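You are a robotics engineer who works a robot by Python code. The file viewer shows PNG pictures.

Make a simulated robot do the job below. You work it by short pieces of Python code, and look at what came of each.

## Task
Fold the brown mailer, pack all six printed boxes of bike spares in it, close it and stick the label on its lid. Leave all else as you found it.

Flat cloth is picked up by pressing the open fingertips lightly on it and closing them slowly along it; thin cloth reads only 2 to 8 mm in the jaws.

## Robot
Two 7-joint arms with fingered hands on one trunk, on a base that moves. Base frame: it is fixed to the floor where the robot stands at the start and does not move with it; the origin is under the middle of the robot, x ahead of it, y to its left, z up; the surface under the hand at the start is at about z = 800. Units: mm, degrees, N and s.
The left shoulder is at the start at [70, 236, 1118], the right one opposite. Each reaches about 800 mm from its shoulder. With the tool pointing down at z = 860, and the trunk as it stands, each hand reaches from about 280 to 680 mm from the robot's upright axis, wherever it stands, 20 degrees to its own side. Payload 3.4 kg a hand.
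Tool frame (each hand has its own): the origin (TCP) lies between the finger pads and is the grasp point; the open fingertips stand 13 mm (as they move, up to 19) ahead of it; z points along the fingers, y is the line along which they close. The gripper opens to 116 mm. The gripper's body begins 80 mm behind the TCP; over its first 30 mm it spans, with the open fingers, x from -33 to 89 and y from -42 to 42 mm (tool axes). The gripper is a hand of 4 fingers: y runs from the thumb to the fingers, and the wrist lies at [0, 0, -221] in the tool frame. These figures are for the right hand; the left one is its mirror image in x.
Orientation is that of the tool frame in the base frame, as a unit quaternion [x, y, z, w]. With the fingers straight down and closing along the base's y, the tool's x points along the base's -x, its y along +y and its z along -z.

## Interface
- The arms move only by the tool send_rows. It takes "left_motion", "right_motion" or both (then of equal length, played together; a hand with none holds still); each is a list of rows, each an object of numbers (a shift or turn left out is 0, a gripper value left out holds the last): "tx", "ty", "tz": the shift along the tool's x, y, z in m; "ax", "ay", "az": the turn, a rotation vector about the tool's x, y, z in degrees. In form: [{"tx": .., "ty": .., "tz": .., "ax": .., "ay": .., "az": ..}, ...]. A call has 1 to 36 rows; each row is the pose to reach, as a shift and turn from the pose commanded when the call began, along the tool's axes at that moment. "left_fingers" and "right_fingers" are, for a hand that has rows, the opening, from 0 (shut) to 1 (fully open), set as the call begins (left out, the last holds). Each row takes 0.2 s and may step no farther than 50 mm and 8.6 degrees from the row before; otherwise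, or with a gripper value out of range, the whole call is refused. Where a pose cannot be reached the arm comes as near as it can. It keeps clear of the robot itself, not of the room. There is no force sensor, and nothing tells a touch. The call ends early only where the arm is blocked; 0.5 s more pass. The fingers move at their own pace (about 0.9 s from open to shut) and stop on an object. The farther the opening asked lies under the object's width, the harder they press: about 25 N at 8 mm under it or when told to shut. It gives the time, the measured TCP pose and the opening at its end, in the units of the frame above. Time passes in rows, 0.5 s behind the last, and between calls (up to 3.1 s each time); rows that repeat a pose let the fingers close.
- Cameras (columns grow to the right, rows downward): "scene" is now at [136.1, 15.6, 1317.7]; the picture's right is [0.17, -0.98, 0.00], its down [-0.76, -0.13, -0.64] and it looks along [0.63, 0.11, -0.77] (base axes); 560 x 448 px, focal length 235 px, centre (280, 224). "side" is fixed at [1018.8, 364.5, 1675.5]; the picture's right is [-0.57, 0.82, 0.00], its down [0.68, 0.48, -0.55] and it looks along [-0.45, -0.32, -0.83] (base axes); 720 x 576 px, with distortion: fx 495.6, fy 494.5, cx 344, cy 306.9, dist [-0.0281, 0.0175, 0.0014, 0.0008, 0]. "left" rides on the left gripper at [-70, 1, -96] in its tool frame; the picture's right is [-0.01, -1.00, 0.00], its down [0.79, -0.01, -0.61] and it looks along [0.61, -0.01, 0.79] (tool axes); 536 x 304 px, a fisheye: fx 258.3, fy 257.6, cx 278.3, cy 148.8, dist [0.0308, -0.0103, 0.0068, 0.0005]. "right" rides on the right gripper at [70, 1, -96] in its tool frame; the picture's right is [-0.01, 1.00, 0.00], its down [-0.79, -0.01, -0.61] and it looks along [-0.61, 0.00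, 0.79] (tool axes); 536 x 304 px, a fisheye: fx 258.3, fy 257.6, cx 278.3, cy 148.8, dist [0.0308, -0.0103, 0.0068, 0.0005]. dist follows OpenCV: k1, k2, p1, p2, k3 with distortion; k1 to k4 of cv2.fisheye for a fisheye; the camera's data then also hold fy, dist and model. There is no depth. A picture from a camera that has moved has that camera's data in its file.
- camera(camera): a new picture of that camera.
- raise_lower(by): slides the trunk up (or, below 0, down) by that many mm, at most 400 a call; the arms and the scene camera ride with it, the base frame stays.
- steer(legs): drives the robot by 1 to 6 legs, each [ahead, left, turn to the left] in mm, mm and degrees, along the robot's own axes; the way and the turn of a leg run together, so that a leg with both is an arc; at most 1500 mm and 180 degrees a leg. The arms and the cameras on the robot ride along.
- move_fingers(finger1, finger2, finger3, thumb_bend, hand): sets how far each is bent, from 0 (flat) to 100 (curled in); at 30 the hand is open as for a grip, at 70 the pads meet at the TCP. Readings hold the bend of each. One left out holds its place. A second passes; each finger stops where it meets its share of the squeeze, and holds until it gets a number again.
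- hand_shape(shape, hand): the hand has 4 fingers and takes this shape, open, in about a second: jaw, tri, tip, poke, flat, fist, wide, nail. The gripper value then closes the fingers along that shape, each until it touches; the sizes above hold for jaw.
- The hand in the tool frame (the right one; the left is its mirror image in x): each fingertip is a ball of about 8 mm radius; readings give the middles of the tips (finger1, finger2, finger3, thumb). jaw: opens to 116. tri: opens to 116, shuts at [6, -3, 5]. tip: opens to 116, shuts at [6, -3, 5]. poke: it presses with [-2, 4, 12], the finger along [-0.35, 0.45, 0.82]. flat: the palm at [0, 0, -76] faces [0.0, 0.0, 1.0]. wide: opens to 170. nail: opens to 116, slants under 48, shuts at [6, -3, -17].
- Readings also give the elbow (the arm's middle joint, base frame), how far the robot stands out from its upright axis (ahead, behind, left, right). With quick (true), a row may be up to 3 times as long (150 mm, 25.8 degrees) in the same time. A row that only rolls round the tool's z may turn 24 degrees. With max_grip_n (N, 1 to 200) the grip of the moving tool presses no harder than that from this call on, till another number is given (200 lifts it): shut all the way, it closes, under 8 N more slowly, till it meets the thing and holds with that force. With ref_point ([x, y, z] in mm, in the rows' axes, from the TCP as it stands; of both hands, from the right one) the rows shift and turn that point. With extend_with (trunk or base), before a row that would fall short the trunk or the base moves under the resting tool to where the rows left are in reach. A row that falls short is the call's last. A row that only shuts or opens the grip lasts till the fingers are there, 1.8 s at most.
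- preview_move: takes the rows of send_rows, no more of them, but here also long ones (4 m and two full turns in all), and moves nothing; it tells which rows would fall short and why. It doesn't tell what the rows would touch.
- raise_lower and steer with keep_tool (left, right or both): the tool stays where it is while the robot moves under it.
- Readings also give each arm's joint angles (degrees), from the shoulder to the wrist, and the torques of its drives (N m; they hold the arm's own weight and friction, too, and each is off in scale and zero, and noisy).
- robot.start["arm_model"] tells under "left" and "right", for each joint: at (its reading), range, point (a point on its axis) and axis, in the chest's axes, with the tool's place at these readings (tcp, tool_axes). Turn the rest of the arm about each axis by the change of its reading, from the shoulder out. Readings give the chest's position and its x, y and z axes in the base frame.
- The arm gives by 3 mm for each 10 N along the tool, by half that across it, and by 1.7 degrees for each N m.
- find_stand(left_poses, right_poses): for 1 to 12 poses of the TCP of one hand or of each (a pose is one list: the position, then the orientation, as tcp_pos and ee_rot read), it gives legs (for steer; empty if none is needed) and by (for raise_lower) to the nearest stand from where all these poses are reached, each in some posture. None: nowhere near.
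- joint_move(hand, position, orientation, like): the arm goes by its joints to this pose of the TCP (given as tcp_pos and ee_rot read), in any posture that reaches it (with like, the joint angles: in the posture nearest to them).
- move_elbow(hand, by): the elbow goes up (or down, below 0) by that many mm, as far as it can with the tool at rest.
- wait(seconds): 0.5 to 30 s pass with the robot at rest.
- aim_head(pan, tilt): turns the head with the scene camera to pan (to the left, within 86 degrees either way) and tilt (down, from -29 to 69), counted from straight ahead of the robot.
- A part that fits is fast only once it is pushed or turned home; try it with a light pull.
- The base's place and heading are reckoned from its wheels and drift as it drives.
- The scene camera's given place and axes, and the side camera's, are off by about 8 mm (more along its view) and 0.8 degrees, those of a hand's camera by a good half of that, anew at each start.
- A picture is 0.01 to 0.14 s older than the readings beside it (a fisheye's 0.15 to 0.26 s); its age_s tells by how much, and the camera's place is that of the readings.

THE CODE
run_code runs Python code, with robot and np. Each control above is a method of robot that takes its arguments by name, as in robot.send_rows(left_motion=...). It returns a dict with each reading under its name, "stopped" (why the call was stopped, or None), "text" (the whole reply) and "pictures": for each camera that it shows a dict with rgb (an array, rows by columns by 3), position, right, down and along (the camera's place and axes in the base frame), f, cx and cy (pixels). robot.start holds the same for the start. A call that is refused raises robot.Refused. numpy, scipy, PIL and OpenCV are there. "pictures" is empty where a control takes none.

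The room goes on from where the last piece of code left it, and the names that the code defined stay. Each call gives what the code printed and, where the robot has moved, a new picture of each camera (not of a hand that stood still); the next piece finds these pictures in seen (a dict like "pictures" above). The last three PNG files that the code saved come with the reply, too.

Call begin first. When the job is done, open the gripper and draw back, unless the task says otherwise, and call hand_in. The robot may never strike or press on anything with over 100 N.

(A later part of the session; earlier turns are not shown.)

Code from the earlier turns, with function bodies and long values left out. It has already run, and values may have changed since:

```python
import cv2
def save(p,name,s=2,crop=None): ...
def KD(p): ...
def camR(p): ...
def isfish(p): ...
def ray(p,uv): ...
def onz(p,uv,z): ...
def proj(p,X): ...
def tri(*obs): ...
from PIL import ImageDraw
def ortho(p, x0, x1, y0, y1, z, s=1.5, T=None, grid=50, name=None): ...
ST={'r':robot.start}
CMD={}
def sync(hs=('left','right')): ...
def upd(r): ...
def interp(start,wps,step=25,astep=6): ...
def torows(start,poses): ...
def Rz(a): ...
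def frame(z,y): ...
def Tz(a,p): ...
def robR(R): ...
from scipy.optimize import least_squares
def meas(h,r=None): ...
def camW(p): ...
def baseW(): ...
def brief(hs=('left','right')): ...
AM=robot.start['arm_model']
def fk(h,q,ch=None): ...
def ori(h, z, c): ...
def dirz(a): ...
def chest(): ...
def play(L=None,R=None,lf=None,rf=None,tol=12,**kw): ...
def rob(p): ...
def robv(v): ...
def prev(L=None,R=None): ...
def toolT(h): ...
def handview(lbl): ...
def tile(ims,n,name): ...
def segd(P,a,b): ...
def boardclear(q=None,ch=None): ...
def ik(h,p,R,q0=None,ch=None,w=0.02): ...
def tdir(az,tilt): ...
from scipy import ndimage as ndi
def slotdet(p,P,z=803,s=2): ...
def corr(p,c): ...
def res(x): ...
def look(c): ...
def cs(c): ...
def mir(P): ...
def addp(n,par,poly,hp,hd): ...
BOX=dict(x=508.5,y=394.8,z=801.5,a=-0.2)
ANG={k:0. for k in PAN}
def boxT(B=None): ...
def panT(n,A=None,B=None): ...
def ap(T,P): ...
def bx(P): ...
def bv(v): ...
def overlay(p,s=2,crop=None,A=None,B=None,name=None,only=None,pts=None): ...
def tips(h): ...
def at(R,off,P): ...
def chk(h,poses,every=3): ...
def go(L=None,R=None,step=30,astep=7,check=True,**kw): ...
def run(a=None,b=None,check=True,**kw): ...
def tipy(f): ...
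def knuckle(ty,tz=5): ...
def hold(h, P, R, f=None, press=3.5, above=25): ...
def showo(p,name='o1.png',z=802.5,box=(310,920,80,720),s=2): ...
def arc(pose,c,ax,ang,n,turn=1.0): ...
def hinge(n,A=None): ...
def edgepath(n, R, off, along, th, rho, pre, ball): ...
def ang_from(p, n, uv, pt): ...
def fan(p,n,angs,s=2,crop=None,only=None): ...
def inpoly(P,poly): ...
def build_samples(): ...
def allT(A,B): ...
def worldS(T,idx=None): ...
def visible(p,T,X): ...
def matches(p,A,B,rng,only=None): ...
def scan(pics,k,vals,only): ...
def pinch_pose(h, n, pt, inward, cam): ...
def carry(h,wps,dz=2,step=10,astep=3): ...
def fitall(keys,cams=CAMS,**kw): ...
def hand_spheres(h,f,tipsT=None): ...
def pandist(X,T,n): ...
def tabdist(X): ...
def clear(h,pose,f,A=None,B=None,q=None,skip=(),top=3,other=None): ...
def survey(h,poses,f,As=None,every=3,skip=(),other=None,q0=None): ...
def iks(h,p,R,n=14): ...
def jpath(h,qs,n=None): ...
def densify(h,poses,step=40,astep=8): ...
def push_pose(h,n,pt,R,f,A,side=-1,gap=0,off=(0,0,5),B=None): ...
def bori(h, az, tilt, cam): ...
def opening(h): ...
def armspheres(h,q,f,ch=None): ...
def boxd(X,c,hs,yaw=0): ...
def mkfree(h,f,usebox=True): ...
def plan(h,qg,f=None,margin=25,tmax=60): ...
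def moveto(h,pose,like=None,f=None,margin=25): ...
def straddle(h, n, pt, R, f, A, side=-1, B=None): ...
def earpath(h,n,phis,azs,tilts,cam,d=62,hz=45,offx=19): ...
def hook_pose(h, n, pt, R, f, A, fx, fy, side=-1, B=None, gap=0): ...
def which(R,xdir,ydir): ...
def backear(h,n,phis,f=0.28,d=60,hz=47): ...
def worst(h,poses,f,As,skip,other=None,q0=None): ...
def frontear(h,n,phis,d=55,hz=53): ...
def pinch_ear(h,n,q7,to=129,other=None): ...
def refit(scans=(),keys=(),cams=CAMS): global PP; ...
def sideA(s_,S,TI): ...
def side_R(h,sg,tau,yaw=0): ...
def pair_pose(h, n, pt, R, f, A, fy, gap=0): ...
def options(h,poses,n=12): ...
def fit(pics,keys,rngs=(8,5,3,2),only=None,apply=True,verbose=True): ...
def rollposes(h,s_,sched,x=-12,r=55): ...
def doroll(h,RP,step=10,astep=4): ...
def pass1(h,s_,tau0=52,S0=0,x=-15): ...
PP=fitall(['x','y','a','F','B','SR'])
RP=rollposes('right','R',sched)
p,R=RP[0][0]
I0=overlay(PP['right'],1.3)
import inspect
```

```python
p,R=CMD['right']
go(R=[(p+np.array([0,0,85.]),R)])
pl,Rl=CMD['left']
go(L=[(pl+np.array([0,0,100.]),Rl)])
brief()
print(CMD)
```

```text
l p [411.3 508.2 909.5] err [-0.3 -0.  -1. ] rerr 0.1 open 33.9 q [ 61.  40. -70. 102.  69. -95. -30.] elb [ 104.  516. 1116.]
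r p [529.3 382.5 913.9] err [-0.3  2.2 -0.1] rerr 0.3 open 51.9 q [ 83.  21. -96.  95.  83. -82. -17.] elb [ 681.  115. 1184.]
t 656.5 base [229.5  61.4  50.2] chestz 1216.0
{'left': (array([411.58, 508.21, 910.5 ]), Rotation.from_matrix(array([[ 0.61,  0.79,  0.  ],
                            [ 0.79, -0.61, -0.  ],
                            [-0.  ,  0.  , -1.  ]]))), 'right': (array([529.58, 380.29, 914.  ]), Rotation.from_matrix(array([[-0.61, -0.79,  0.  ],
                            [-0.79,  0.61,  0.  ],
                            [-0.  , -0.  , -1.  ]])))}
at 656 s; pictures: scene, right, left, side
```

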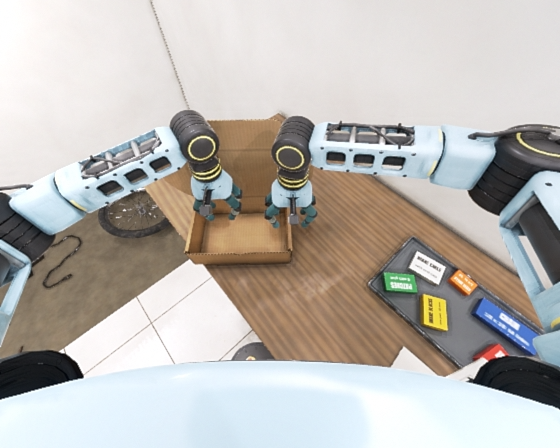

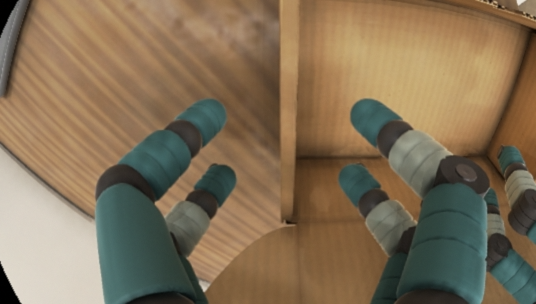

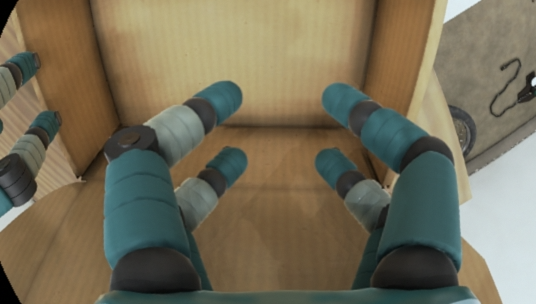

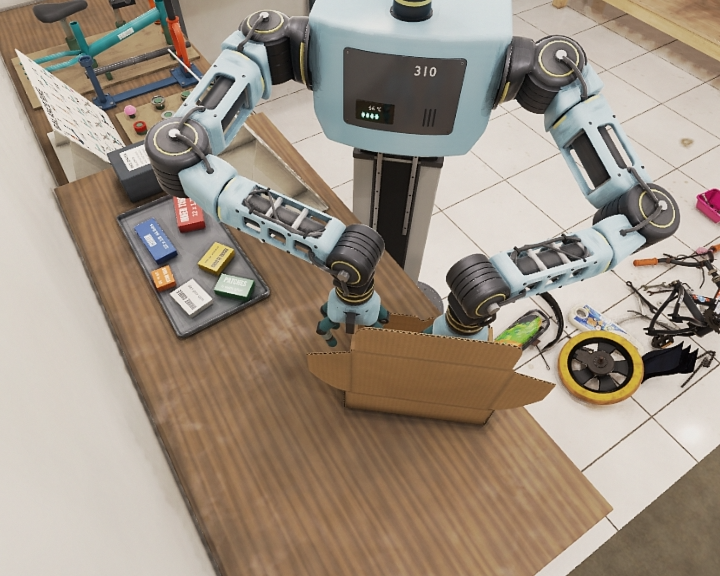

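```python
import inspect
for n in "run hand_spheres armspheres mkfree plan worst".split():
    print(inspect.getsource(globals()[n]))
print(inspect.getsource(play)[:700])
refit(keys=['F','B','lid'])
tile([overlay(PP['left'],1.5),overlay(PP['right'],1.5),overlay(PP['side'],2.5,(280,280,600,460)),overlay(PP['scene'],4,(140,110,340,280))],2,'o.png')
tile([ortho(PP['side'],560,850,-400,220,825,1.6),ortho(PP['scene'],560,850,-400,220,825,1.6)],1,'t.png')
```

```text
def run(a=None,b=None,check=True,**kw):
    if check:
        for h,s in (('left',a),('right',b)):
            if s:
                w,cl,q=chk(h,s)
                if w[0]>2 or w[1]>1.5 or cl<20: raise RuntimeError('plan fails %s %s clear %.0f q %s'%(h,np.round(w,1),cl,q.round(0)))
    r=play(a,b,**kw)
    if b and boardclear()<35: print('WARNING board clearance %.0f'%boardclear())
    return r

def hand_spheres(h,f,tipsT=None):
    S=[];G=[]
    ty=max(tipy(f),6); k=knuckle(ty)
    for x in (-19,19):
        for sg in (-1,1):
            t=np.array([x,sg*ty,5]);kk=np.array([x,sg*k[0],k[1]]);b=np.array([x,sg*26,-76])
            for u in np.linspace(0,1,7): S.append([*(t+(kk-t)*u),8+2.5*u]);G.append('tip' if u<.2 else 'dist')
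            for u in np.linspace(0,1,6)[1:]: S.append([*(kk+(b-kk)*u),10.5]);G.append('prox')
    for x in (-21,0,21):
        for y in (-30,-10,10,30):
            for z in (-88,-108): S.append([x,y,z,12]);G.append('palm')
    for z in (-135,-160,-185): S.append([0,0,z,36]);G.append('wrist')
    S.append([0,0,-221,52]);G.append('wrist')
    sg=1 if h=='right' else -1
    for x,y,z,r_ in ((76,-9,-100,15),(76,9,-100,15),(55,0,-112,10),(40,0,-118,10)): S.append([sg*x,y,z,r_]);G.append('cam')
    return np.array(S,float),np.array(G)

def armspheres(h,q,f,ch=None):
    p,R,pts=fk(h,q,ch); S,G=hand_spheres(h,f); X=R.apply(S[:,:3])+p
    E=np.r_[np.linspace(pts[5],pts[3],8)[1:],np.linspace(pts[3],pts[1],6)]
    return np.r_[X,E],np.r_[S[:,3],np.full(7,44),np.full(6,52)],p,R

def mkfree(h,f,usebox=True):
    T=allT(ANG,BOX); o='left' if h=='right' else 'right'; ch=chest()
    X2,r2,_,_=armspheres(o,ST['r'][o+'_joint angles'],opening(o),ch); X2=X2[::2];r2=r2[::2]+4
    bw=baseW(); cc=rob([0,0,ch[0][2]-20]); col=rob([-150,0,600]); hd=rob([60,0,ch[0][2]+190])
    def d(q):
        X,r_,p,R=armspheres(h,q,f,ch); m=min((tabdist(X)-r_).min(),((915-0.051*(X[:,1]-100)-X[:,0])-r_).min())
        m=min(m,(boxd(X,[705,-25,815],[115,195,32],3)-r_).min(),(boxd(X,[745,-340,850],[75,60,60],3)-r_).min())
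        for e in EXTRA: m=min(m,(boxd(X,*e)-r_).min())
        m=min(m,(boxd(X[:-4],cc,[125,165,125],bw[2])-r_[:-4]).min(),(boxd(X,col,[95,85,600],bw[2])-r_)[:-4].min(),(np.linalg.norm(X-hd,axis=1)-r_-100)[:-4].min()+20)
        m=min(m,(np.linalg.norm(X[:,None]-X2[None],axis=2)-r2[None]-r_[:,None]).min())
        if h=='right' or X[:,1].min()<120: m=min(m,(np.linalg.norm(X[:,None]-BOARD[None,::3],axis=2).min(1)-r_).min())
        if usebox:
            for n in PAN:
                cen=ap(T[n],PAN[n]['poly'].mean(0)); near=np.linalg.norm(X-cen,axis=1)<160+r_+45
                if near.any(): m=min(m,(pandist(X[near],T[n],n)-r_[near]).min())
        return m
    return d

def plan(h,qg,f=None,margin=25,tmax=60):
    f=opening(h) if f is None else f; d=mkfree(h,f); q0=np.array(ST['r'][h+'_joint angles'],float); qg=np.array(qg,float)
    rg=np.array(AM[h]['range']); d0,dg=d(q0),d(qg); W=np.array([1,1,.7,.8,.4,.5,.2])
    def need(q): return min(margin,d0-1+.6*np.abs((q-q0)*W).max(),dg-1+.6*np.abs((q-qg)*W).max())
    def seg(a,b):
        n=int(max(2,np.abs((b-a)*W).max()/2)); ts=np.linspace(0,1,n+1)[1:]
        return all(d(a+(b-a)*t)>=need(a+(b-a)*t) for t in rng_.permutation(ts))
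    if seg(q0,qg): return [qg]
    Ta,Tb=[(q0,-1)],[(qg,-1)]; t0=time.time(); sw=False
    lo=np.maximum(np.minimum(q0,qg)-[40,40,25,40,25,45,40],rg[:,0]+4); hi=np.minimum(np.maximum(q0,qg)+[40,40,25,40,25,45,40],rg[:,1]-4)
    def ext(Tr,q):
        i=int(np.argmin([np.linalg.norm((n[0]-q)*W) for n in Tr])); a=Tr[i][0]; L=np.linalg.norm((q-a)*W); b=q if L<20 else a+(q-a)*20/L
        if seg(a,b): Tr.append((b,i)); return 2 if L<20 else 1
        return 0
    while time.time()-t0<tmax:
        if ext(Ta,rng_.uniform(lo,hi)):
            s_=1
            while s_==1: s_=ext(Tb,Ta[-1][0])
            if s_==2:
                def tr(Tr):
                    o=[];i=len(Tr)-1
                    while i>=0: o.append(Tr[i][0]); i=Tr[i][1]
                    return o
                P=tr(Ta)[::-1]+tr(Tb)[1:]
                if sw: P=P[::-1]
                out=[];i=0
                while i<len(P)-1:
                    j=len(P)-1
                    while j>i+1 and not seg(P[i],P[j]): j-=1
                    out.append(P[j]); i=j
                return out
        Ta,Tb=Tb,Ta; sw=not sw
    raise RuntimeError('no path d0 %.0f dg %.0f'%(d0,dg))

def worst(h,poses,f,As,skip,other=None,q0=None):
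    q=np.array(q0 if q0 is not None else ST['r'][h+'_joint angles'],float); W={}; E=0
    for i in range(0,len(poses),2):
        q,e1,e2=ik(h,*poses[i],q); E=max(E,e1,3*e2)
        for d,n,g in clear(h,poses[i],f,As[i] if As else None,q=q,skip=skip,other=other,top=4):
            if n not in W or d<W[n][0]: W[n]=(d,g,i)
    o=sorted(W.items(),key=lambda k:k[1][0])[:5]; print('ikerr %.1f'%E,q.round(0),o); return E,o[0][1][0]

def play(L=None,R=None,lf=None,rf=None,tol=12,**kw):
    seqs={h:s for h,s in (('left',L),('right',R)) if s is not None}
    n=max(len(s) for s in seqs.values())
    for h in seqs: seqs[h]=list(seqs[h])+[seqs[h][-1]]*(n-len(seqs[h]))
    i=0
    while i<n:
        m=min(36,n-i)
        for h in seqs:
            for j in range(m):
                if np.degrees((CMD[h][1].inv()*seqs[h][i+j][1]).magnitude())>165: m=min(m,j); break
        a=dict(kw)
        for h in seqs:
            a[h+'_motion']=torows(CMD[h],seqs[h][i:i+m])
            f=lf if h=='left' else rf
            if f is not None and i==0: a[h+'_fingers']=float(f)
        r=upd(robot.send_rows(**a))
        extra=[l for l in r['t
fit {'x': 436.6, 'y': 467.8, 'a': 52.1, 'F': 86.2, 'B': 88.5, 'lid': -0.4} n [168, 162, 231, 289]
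at 656 s; pictures: o.png, t.png
```

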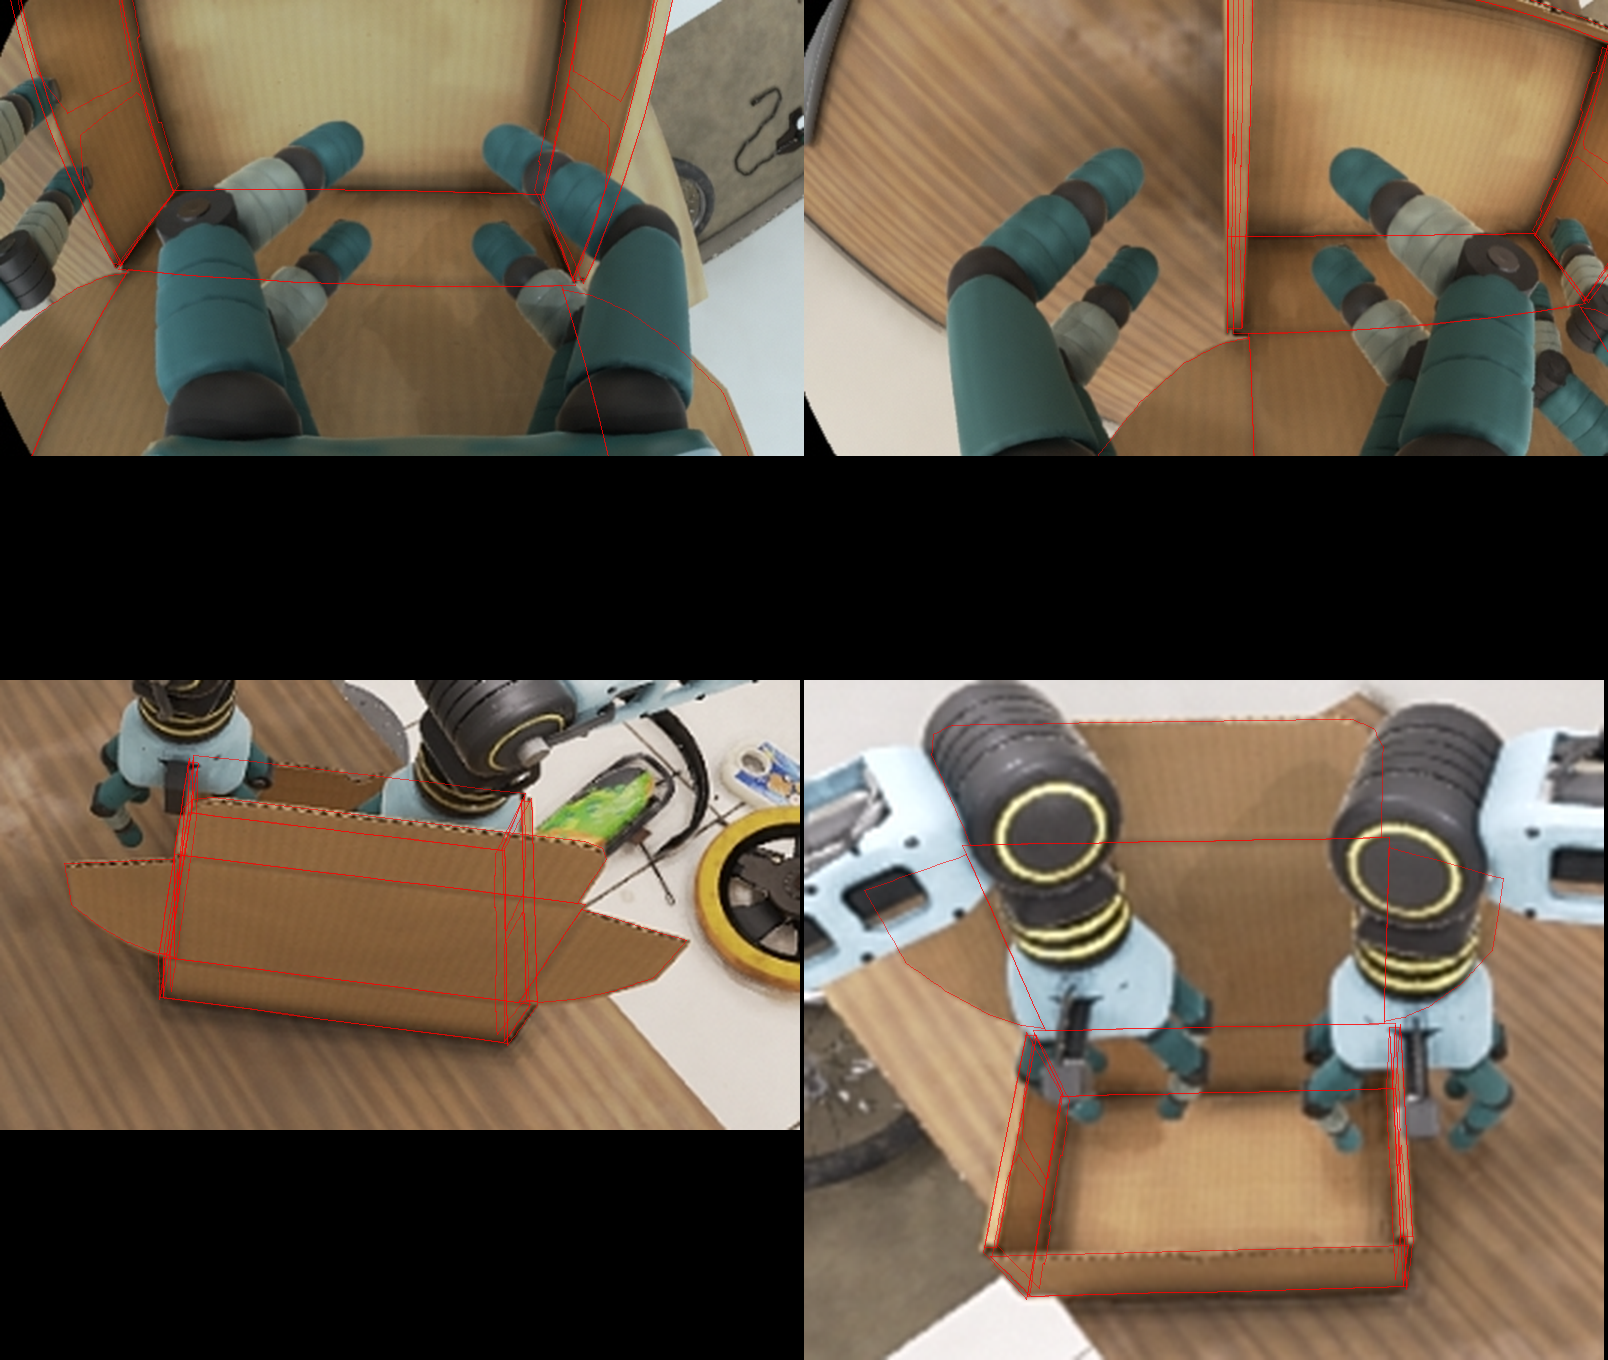

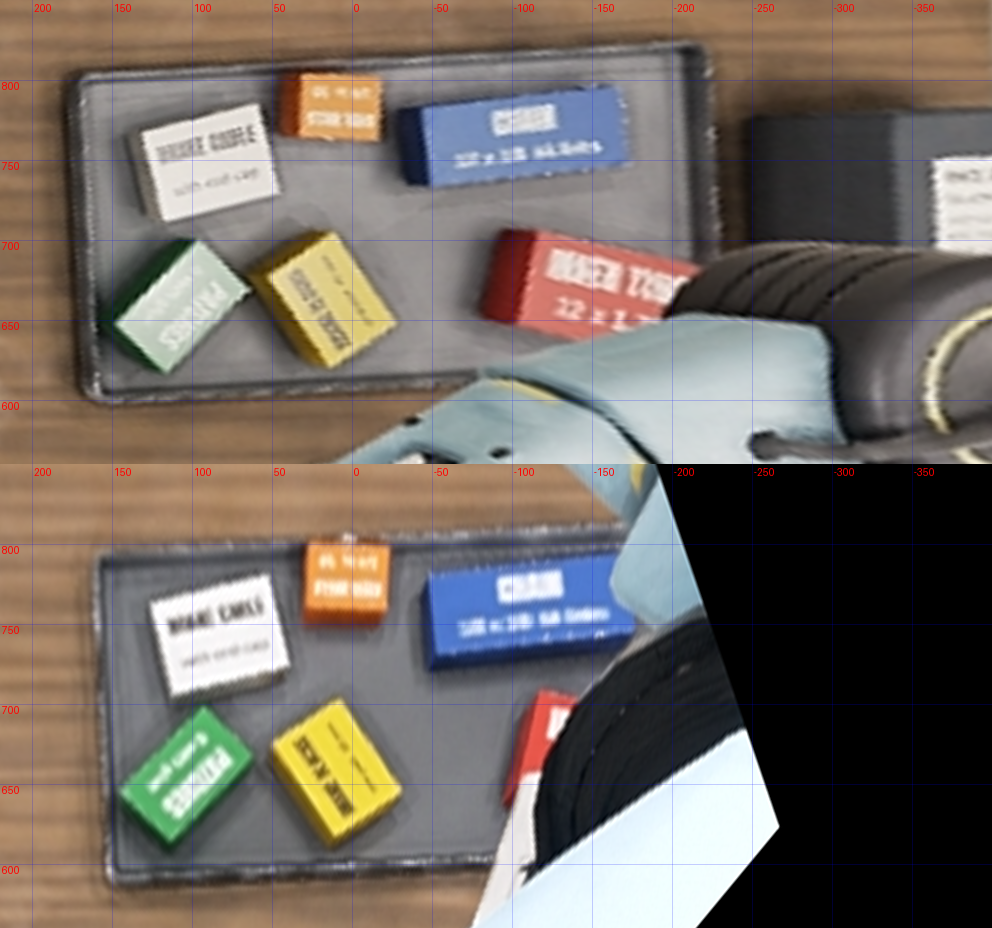

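```python
print(chest()[0], fk('right',ST['r']['right_joint angles'])[2].round(0))
print(AM['right']['range'])
q0=np.array(ST['r']['right_joint angles'])
for P in ([660,110,825],[745,85,825],[665,15,825],[785,0,825],[762,-105,825],[672,-160,830]):
    out=[]
    for az in range(-180,180,30):
        R=ori('right',[0,0,-1],dirz(az))
        best=None
        for qq in (q0,q0*[1,1,1,1,1,1,0]+[0,0,0,0,0,0,100],q0*[1,1,1,1,1,1,0]+[0,0,0,0,0,0,-100]):
            q,e1,e2=ik('right',np.array(P,float),R,qq)
            if e1<1 and e2<.5: best=q;break
        out.append('%d:%s'%(az,'--' if best is None else '%d/j7 %d/j6 %d'%(boardclear(best),best[6],best[5])))
    print(P,out)
```

```text
[ 231.54   61.36 1216.  ] [[ 405.    4. 1216.]
 [ 456.  -39. 1216.]
 [ 527.    1. 1207.]
 [ 679.  119. 1182.]
 [ 647.  214. 1165.]
 [ 529.  380. 1136.]
 [ 529.  380. 1081.]]
[[-66.0, 170.0], [-23.0, 147.0], [-147.0, 147.0], [2.0, 144.0], [-164.0, 164.0], [-115.0, 115.0], [-172.0, 172.0]]
[660, 110, 825] ['-180:87/j7 14/j6 -65', '-150:87/j7 -15/j6 -65', '-120:88/j7 -45/j6 -64', '-90:88/j7 -75/j6 -64', '-60:88/j7 -105/j6 -64', '-30:89/j7 -135/j6 -64', '0:89/j7 -164/j6 -64', '30:87/j7 164/j6 -65', '60:86/j7 134/j6 -65', '90:86/j7 104/j6 -65', '120:86/j7 74/j6 -65', '150:87/j7 44/j6 -65']
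[745, 85, 825] ['-180:90/j7 -5/j6 -62', '-150:90/j7 -35/j6 -62', '-120:90/j7 -65/j6 -62', '-90:90/j7 -95/j6 -62', '-60:91/j7 -125/j6 -62', '-30:91/j7 -155/j6 -62', '0:70/j7 171/j6 -70', '30:90/j7 144/j6 -62', '60:90/j7 114/j6 -62', '90:90/j7 84/j6 -62', '120:90/j7 54/j6 -62', '150:90/j7 24/j6 -62']
[665, 15, 825] ['-180:72/j7 1/j6 -58', '-150:72/j7 -28/j6 -58', '-120:73/j7 -58/j6 -58', '-90:73/j7 -87/j6 -57', '-60:73/j7 -117/j6 -57', '-30:74/j7 -147/j6 -57', '0:79/j7 -171/j6 -48', '30:82/j7 -171/j6 -19', '60:71/j7 120/j6 -59', '90:71/j7 90/j6 -59', '120:71/j7 61/j6 -59', '150:72/j7 31/j6 -58']
[785, 0, 825] ['-180:96/j7 -22/j6 -58', '-150:96/j7 -52/j6 -58', '-120:97/j7 -82/j6 -58', '-90:97/j7 -112/j6 -58', '-60:97/j7 -142/j6 -58', '-30:103/j7 -171/j6 -53', '0:117/j7 -80/j6 10', '30:117/j7 -98/j6 11', '60:96/j7 96/j6 -58', '90:96/j7 67/j6 -58', '120:96/j7 37/j6 -58', '150:96/j7 7/j6 -58']
[762, -105, 825] ['-180:92/j7 -37/j6 -51', '-150:94/j7 -67/j6 -50', '-120:95/j7 -97/j6 -50', '-90:96/j7 -127/j6 -50', '-60:97/j7 -157/j6 -49', '-30:80/j7 171/j6 -55', '0:117/j7 -90/j6 7', '30:117/j7 -106/j6 8', '60:85/j7 81/j6 -53', '90:87/j7 52/j6 -53', '120:89/j7 22/j6 -52', '150:91/j7 -7/j6 -51']
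[672, -160, 830] ['-180:42/j7 -37/j6 -40', '-150:46/j7 -66/j6 -37', '-120:48/j7 -95/j6 -35', '-90:51/j7 -124/j6 -33', '-60:53/j7 -153/j6 -30', '-30:63/j7 -171/j6 -15', '0:67/j7 -114/j6 -3', '30:67/j7 -128/j6 -3', '60:31/j7 78/j6 -48', '90:31/j7 48/j6 -47', '120:35/j7 19/j6 -45', '150:39/j7 -9/j6 -42']
at 656 s; pictures: none, as the robot has not moved
```

```python
p,R=CMD['right']
go(R=[(p+[0,-40,30],R)],rf=1.0)
TP=[]
for P,az,tl in (((660,90,900),180,0),((740,80,900),180,0),((760,0,905),180,0),((680,0,900),180,0)):
    Rv=ori('right',[0,0,-1],dirz(az))
    go(R=[(np.array(P,float),Rv)],step=45,astep=8.4)
    upd(robot.wait(seconds=0.5))
    TP.append(look('right'))
tile([overlay(p,1.5,only=[]) for p in TP],2,'o.png')
brief(('right',)); print(boardclear())
```

```text
r p [679.9   2.2 900.7] err [-0.1  2.2  0.7] rerr 0.2 open 116.0 q [  79.  115. -104.  142.   73.  -71.  -11.] elb [ 596. -275. 1227.]
t 665.1 base [229.5  61.4  50.2] chestz 1216.9
90.2460238059673
at 665 s; pictures: scene, right, side, o.png
```

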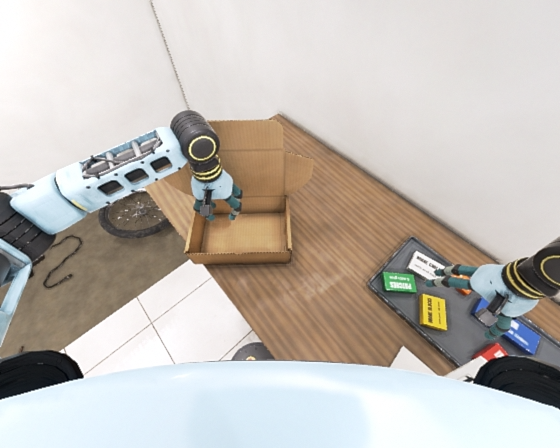

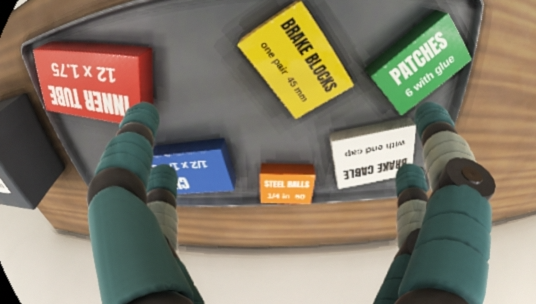

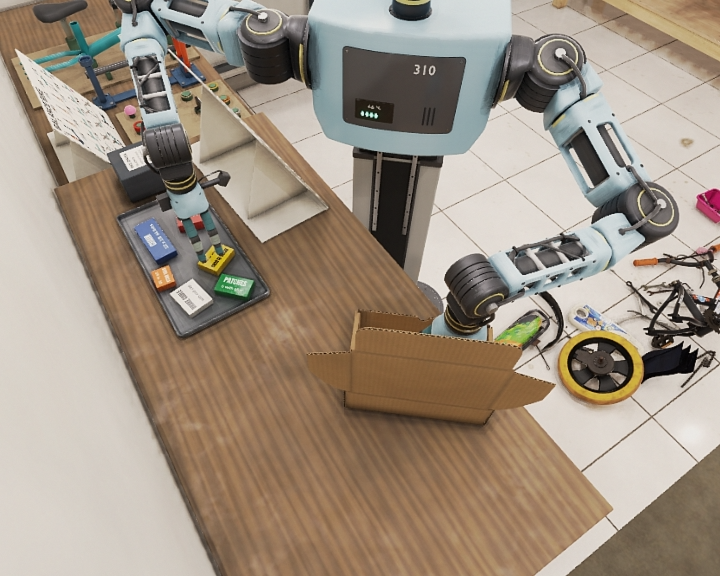

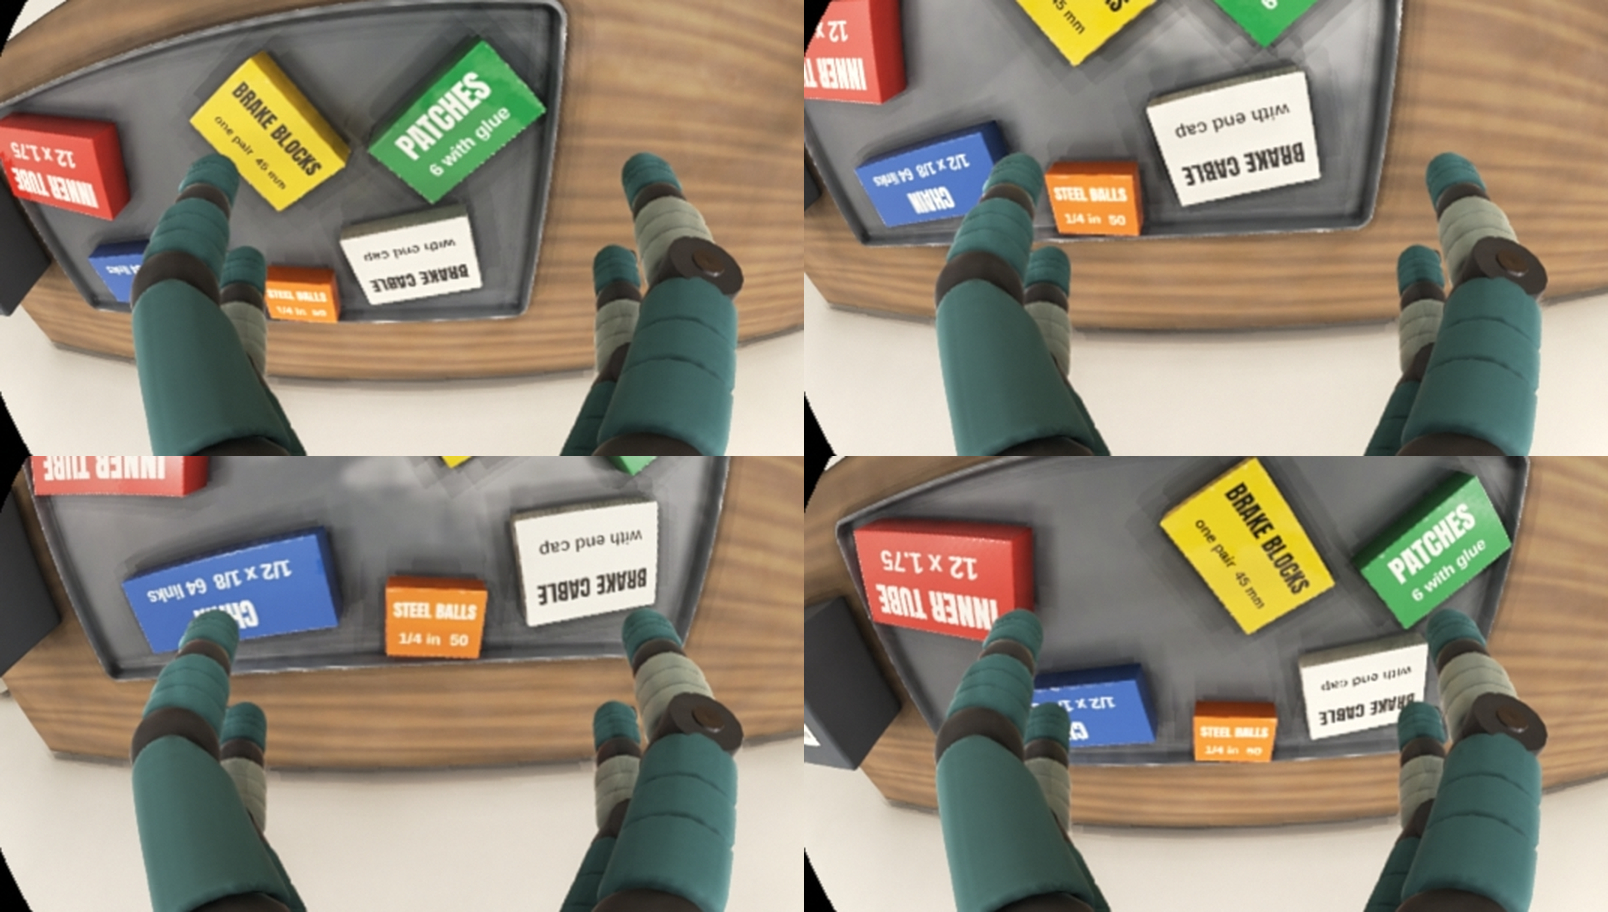

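```python
def cubeT(c): return Tz(c['a'],[c['x'],c['y'],c['z0']])
def cubeV(c):
    L,W,H=c['L']/2,c['W']/2,c['H']
    return ap(cubeT(c),np.array([[sx*L,sy*W,z] for z in (0,H) for sx,sy in ((1,1),(-1,1),(-1,-1),(1,-1))],float))
CF=[(0,1,2,3),(4,5,6,7),(0,1,5,4),(1,2,6,5),(2,3,7,6),(3,0,4,7)]
def cubeE(c,p):
    V=cubeV(c); cen=V.mean(0); E={}
    for f_ in CF[1:]:
        m=V[list(f_)].mean(0)
        if (m-cen)@(np.array(p['position'])-m)>0:
            for i in range(4): k=tuple(sorted((f_[i],f_[(i+1)%4]))); E[k]=E.get(k,0)+1
    return E
def drawcubes(p,CB,s=1.5,crop=None):
    I=overlay(p,s,crop,only=[]); d=ImageDraw.Draw(I,'RGBA'); crop=crop or (0,0)
    for n,c in CB.items():
        V=cubeV(c)
        for (i,j) in cubeE(c,p):
            L=np.linspace(V[i],V[j],8)
            if (((L-p['position'])@camR(p)[:,2])<5).any(): continue
            d.line([tuple(x) for x in (proj(p,L)+.5-np.array(crop[:2]))*s],fill=(255,0,255,220),width=1)
    return I
offs=[(0,0),(804,0),(0,456),(804,456)]
OB={'green':{0:[(481,38),(545,107),(432,203),(381,145)],1:[None,None,(1265,47),None],3:[(1477,473),(1511,541),(1404,629),(1363,571)]},
'yellow':{0:[(250,55),(346,163),(279,210),(192,120)],1:[None,None,(1074,66),None],3:[(1256,458),(1334,583),(1248,634),(1161,523)]},
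'white':{0:[(340,240),(468,215),(483,287),(369,305)],1:[(1146,107),(1303,71),(1321,176),(1182,207)],2:[(517,522),(657,501),(655,603),(527,626)],3:[(1303,668),(1427,643),None,(1311,739)]},
'orange':{1:[(1046,173),(1138,173),(1140,235),(1057,233)],2:[(385,588),(487,590),(479,658),(387,656)],3:[(1194,716),(1276,718),(1271,761),(1194,759)]},
'blue':{1:[(855,173),(985,128),None,(886,227)],2:[(122,579),(316,533),(336,628),(154,652)],3:[None,None,(1155,741),None]},
'red':{0:[None,(98,128),(111,219),None],1:[None,None,(882,104),None],2:[None,None,(183,497),(35,492)],3:[(854,534),(1003,531),None,(873,621)]}}
CB={}
for n,o in OB.items():
    ob=[(TP[k],i,(np.array(uv)-offs[k])/1.5-.5) for k,l in o.items() for i,uv in enumerate(l) if uv]
    C=np.array([np.mean([onz(p,uv,828)[0] for p,i,uv in ob if i==j],0) for j in range(4)])
    e=(C[1]-C[0]+C[2]-C[3])/2; f_=(C[3]-C[0]+C[2]-C[1])/2; sg=np.sign(np.cross(e,f_)[2])
    def cor(x): return ap(Tz(x[2],[x[0],x[1],x[5]]),np.array([[-1,-sg,0],[1,-sg,0],[1,sg,0],[-1,sg,0]])*[x[3]/2,x[4]/2,0])
    s=least_squares(lambda x:np.concatenate([proj(p,cor(x)[i])[0]-uv for p,i,uv in ob]),[*C.mean(0)[:2],np.degrees(np.arctan2(e[1],e[0])),np.linalg.norm(e),np.linalg.norm(f_),828],loss='soft_l1')
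    x=s.x; c=dict(x=x[0],y=x[1],a=x[2],L=x[3],W=x[4],z0=803.,H=x[5]-803)
    if c['W']>c['L']: c['L'],c['W'],c['a']=c['W'],c['L'],c['a']+90
    CB[n]=c; print(n,{k:round(float(v),1) for k,v in c.items()},'rms %.1f'%np.sqrt((s.fun**2).mean()))
tile([drawcubes(p,CB) for p in TP],2,'o.png')
```

```text
green {'x': 661.1, 'y': 104.4, 'a': 136.6, 'L': 74.9, 'W': 44.4, 'z0': 803.0, 'H': 16.8} rms 2.1
yellow {'x': 665.3, 'y': 9.7, 'a': 34.6, 'L': 69.5, 'W': 49.5, 'z0': 803.0, 'H': 17.6} rms 0.9
white {'x': 752.2, 'y': 83.2, 'a': 103.6, 'L': 75.6, 'W': 58.1, 'z0': 803.0, 'H': 12.6} rms 1.1
orange {'x': 789.5, 'y': 2.6, 'a': 88.0, 'L': 51.6, 'W': 41.3, 'z0': 803.0, 'H': 11.3} rms 1.1
blue {'x': 771.0, 'y': -115.8, 'a': 95.7, 'L': 128.5, 'W': 53.0, 'z0': 803.0, 'H': 10.7} rms 1.7
red {'x': 667.5, 'y': -166.3, 'a': 78.2, 'L': 111.3, 'W': 63.9, 'z0': 803.0, 'H': 18.6} rms 2.3
at 665 s; pictures: o.png
```

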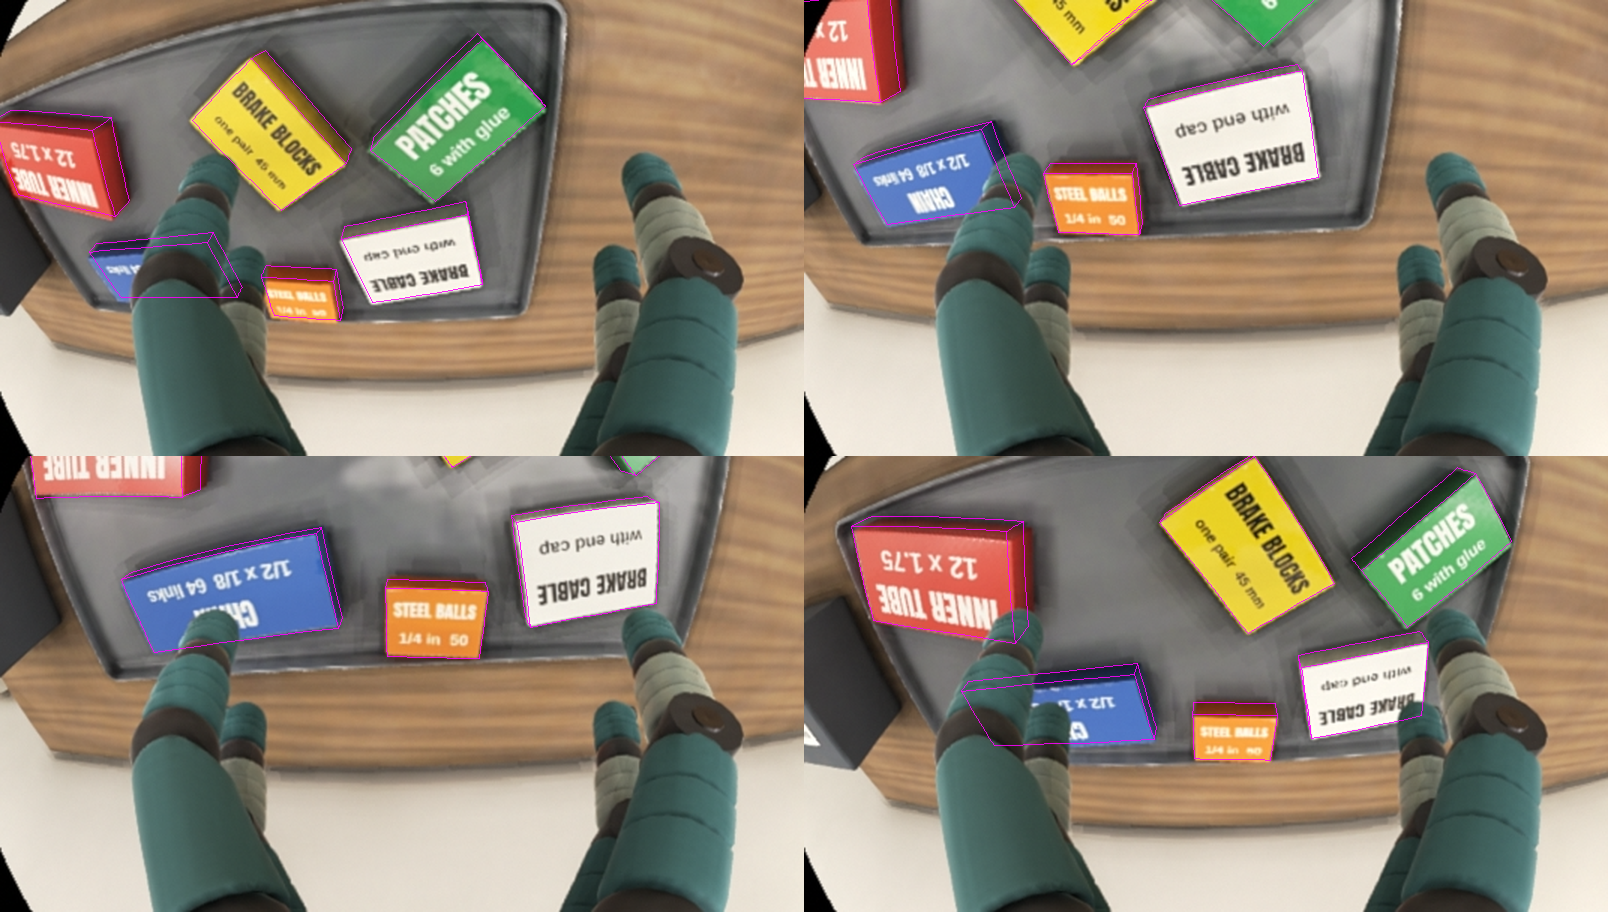

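```python
for P,az,tl in (((700,-10,900),135,0),((700,-10,900),90,0),((710,-90,905),90,0),((710,100,900),90,0)):
    Rv=ori('right',[0,0,-1],dirz(az))
    go(R=[(np.array(P,float),Rv)],step=45,astep=8.4)
    upd(robot.wait(seconds=0.5))
    TP.append(look('right'))
    print(boardclear(),np.round(ST['r']['right_joint angles']))
tile([drawcubes(p,CB) for p in TP[4:]],2,'o.png')
TS=[PP['side'],PP['scene']]
tile([drawcubes(TS[0],CB,5,(110,180,280,340)),drawcubes(TS[1],CB,5,(360,230,540,370))],2,'t.png')
```

```text
93.91853962183632 [  83.  116. -107.  138.   74.  -72.   29.]
88.39898506026086 [  81.  117. -104.  138.   77.  -73.   73.]
76.64731021877861 [  78.  133. -101.  137.   81.  -70.   54.]
83.39918977040045 [ 79.  90. -96. 130.  79. -77.  90.]
at 676 s; pictures: scene, right, side, o.png, t.png
```

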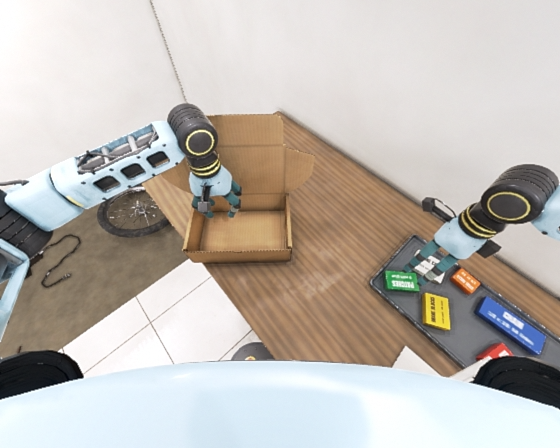

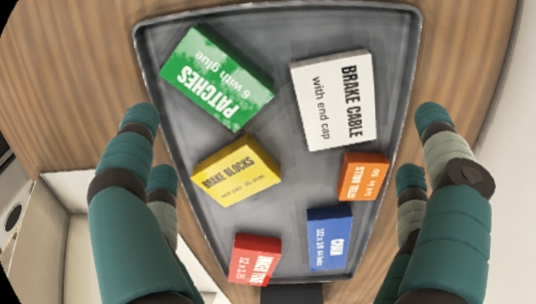

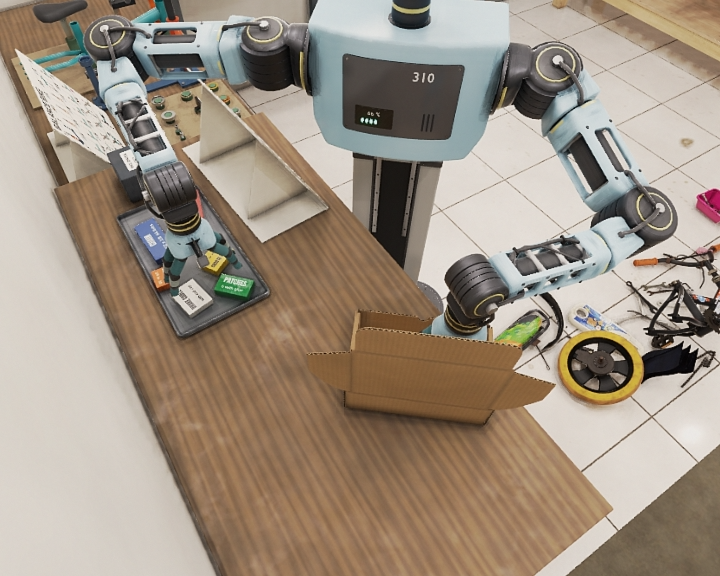

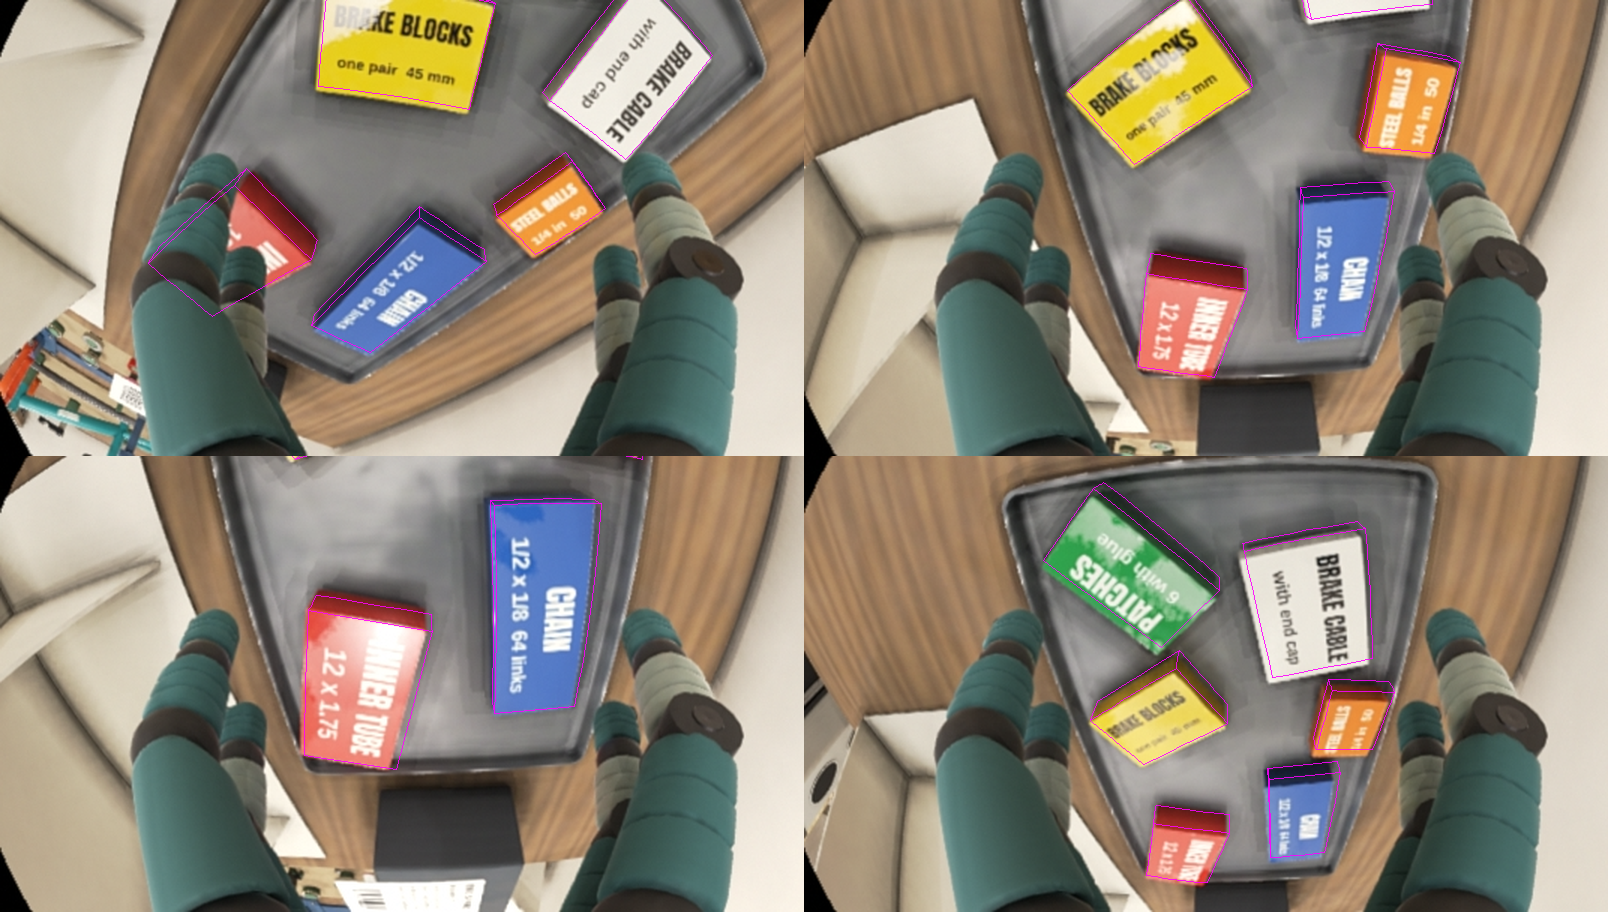

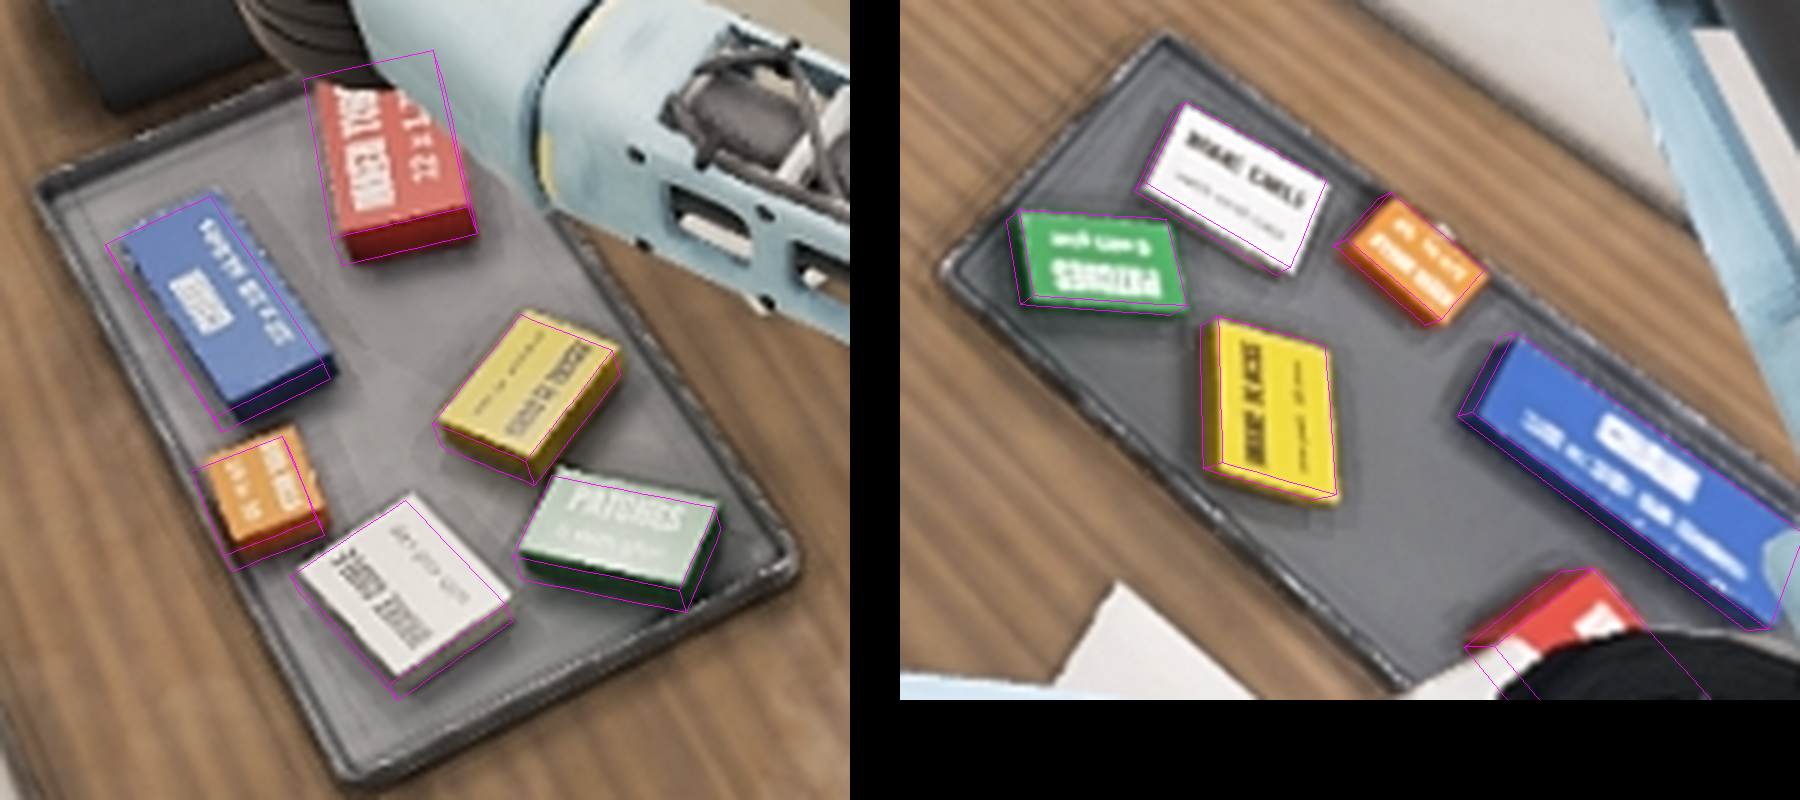

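```python
def handmask(p):
    im=p['rgb'].astype(float); hsv=cv2.cvtColor(p['rgb'],cv2.COLOR_RGB2HSV)
    m=np.zeros(im.shape[:2],np.uint8)
    if p['name'] in('left','right'):
        cv2.fillPoly(m,[np.array([[120,98],[165,98],[165,160],[182,165],[182,250],[210,304],[85,304],[82,180]]),np.array([[410,98],[460,98],[500,175],[495,304],[370,304],[390,230],[392,160],[412,158]])],1)
    return m>0
def cmatch(p,c,rng,mask=None):
    V=cubeV(c); g=ndi.gaussian_filter(p['rgb'].astype(float),(0.7,0.7,0)) if 'g' not in p else p['g']; p['g']=g; out=[]
    H_,W_=g.shape[:2]
    for (i,j),cnt in cubeE(c,p).items():
        n=int(max(3,np.linalg.norm(V[i]-V[j])/6)); 
        for t in (np.arange(n)+.5)/n*.84+.08:
            X=V[i]+(V[j]-V[i])*t
            if (X-p['position'])@camR(p)[:,2]<10: continue
            u,u2=proj(p,[X,X+(V[j]-V[i])*.01]); d=u2-u; d/=np.linalg.norm(d); nr=np.array([-d[1],d[0]])
            if not(4<u[0]<W_-4 and 4<u[1]<H_-4): continue
            if mask is not None and mask[int(u[1]),int(u[0])]: continue
            ss=np.arange(-rng-.5,rng+.51,.25); pts=u+ss[:,None]*nr
            pr=np.stack([ndi.map_coordinates(g[...,k],[pts[:,1],pts[:,0]],order=1) for k in range(3)],1)
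            gr=np.linalg.norm(pr[4:]-pr[:-4],axis=1); k=gr.argmax()
            if gr[k]>8 and 0<k<len(gr)-1: out.append((i,j,t,*(u+ss[k+2]*nr),*nr,min(1,gr[k]/30)))
    return np.array(out).reshape(-1,8)
def cfit(pics,c,keys,rngs=(3,2,1.5),masks=None):
    c=dict(c); masks=masks or [handmask(p) for p in pics]
    for rng in rngs:
        M=[cmatch(p,c,rng,m) for p,m in zip(pics,masks)]; x0=np.array([c[k] for k in keys])
        def f(x):
            cc=dict(c); cc.update(zip(keys,x)); V=cubeV(cc); e=[]
            for p,m in zip(pics,M):
                if len(m): 
                    X=V[m[:,0].astype(int)]*(1-m[:,2:3])+V[m[:,1].astype(int)]*m[:,2:3]; e.append(((proj(p,X)-m[:,3:5])*m[:,5:7]).sum(1)*m[:,7])
            return np.r_[np.concatenate(e),(x-x0)*.05]
        s=least_squares(f,x0,loss='cauchy',f_scale=rng/3); c.update(zip(keys,map(float,s.x)))
    return c
for n,h0,dx in (('green',20,0),('yellow',20,0),('white',15,-1),('orange',22,-4),('blue',20,-5),('red',28,-2)):
    c=dict(CB[n]); c['H']=h0; c['x']+=dx
    if n=='blue': c.update(y=-110,L=121,W=48)
    if n=='orange': c.update(L=49,W=39)
    if n=='red': c.update(y=-160,L=104,W=59)
    CB[n]=cfit(TP+TS,c,['x','y','a','L','W','H','z0'],(4,3,2,1.5)); print(n,{k:round(float(v),1) for k,v in CB[n].items()})
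tile([drawcubes(p,CB) for p in TP[4:]],2,'o.png')
tile([drawcubes(p,CB) for p in TP[:4]],2,'o2.png')
tile([drawcubes(TS[0],CB,5,(110,180,280,340)),drawcubes(TS[1],CB,5,(360,230,540,370))],2,'t.png')
```

```text
green {'x': 660.0, 'y': 102.9, 'a': 135.6, 'L': 75.2, 'W': 43.9, 'z0': 798.5, 'H': 25.4}
yellow {'x': 664.5, 'y': 9.4, 'a': 34.0, 'L': 69.2, 'W': 49.6, 'z0': 806.7, 'H': 16.7}
white {'x': 749.2, 'y': 81.9, 'a': 103.7, 'L': 76.6, 'W': 57.3, 'z0': 815.6, 'H': 5.0}
orange {'x': 784.6, 'y': 2.0, 'a': 87.2, 'L': 49.4, 'W': 39.3, 'z0': 806.8, 'H': 14.6}
blue {'x': 765.5, 'y': -109.5, 'a': 96.5, 'L': 121.4, 'W': 49.0, 'z0': 819.8, 'H': 5.4}
red {'x': 667.0, 'y': -158.4, 'a': 77.1, 'L': 107.0, 'W': 59.2, 'z0': 803.1, 'H': 26.7}
at 676 s; pictures: o.png, o2.png, t.png
```

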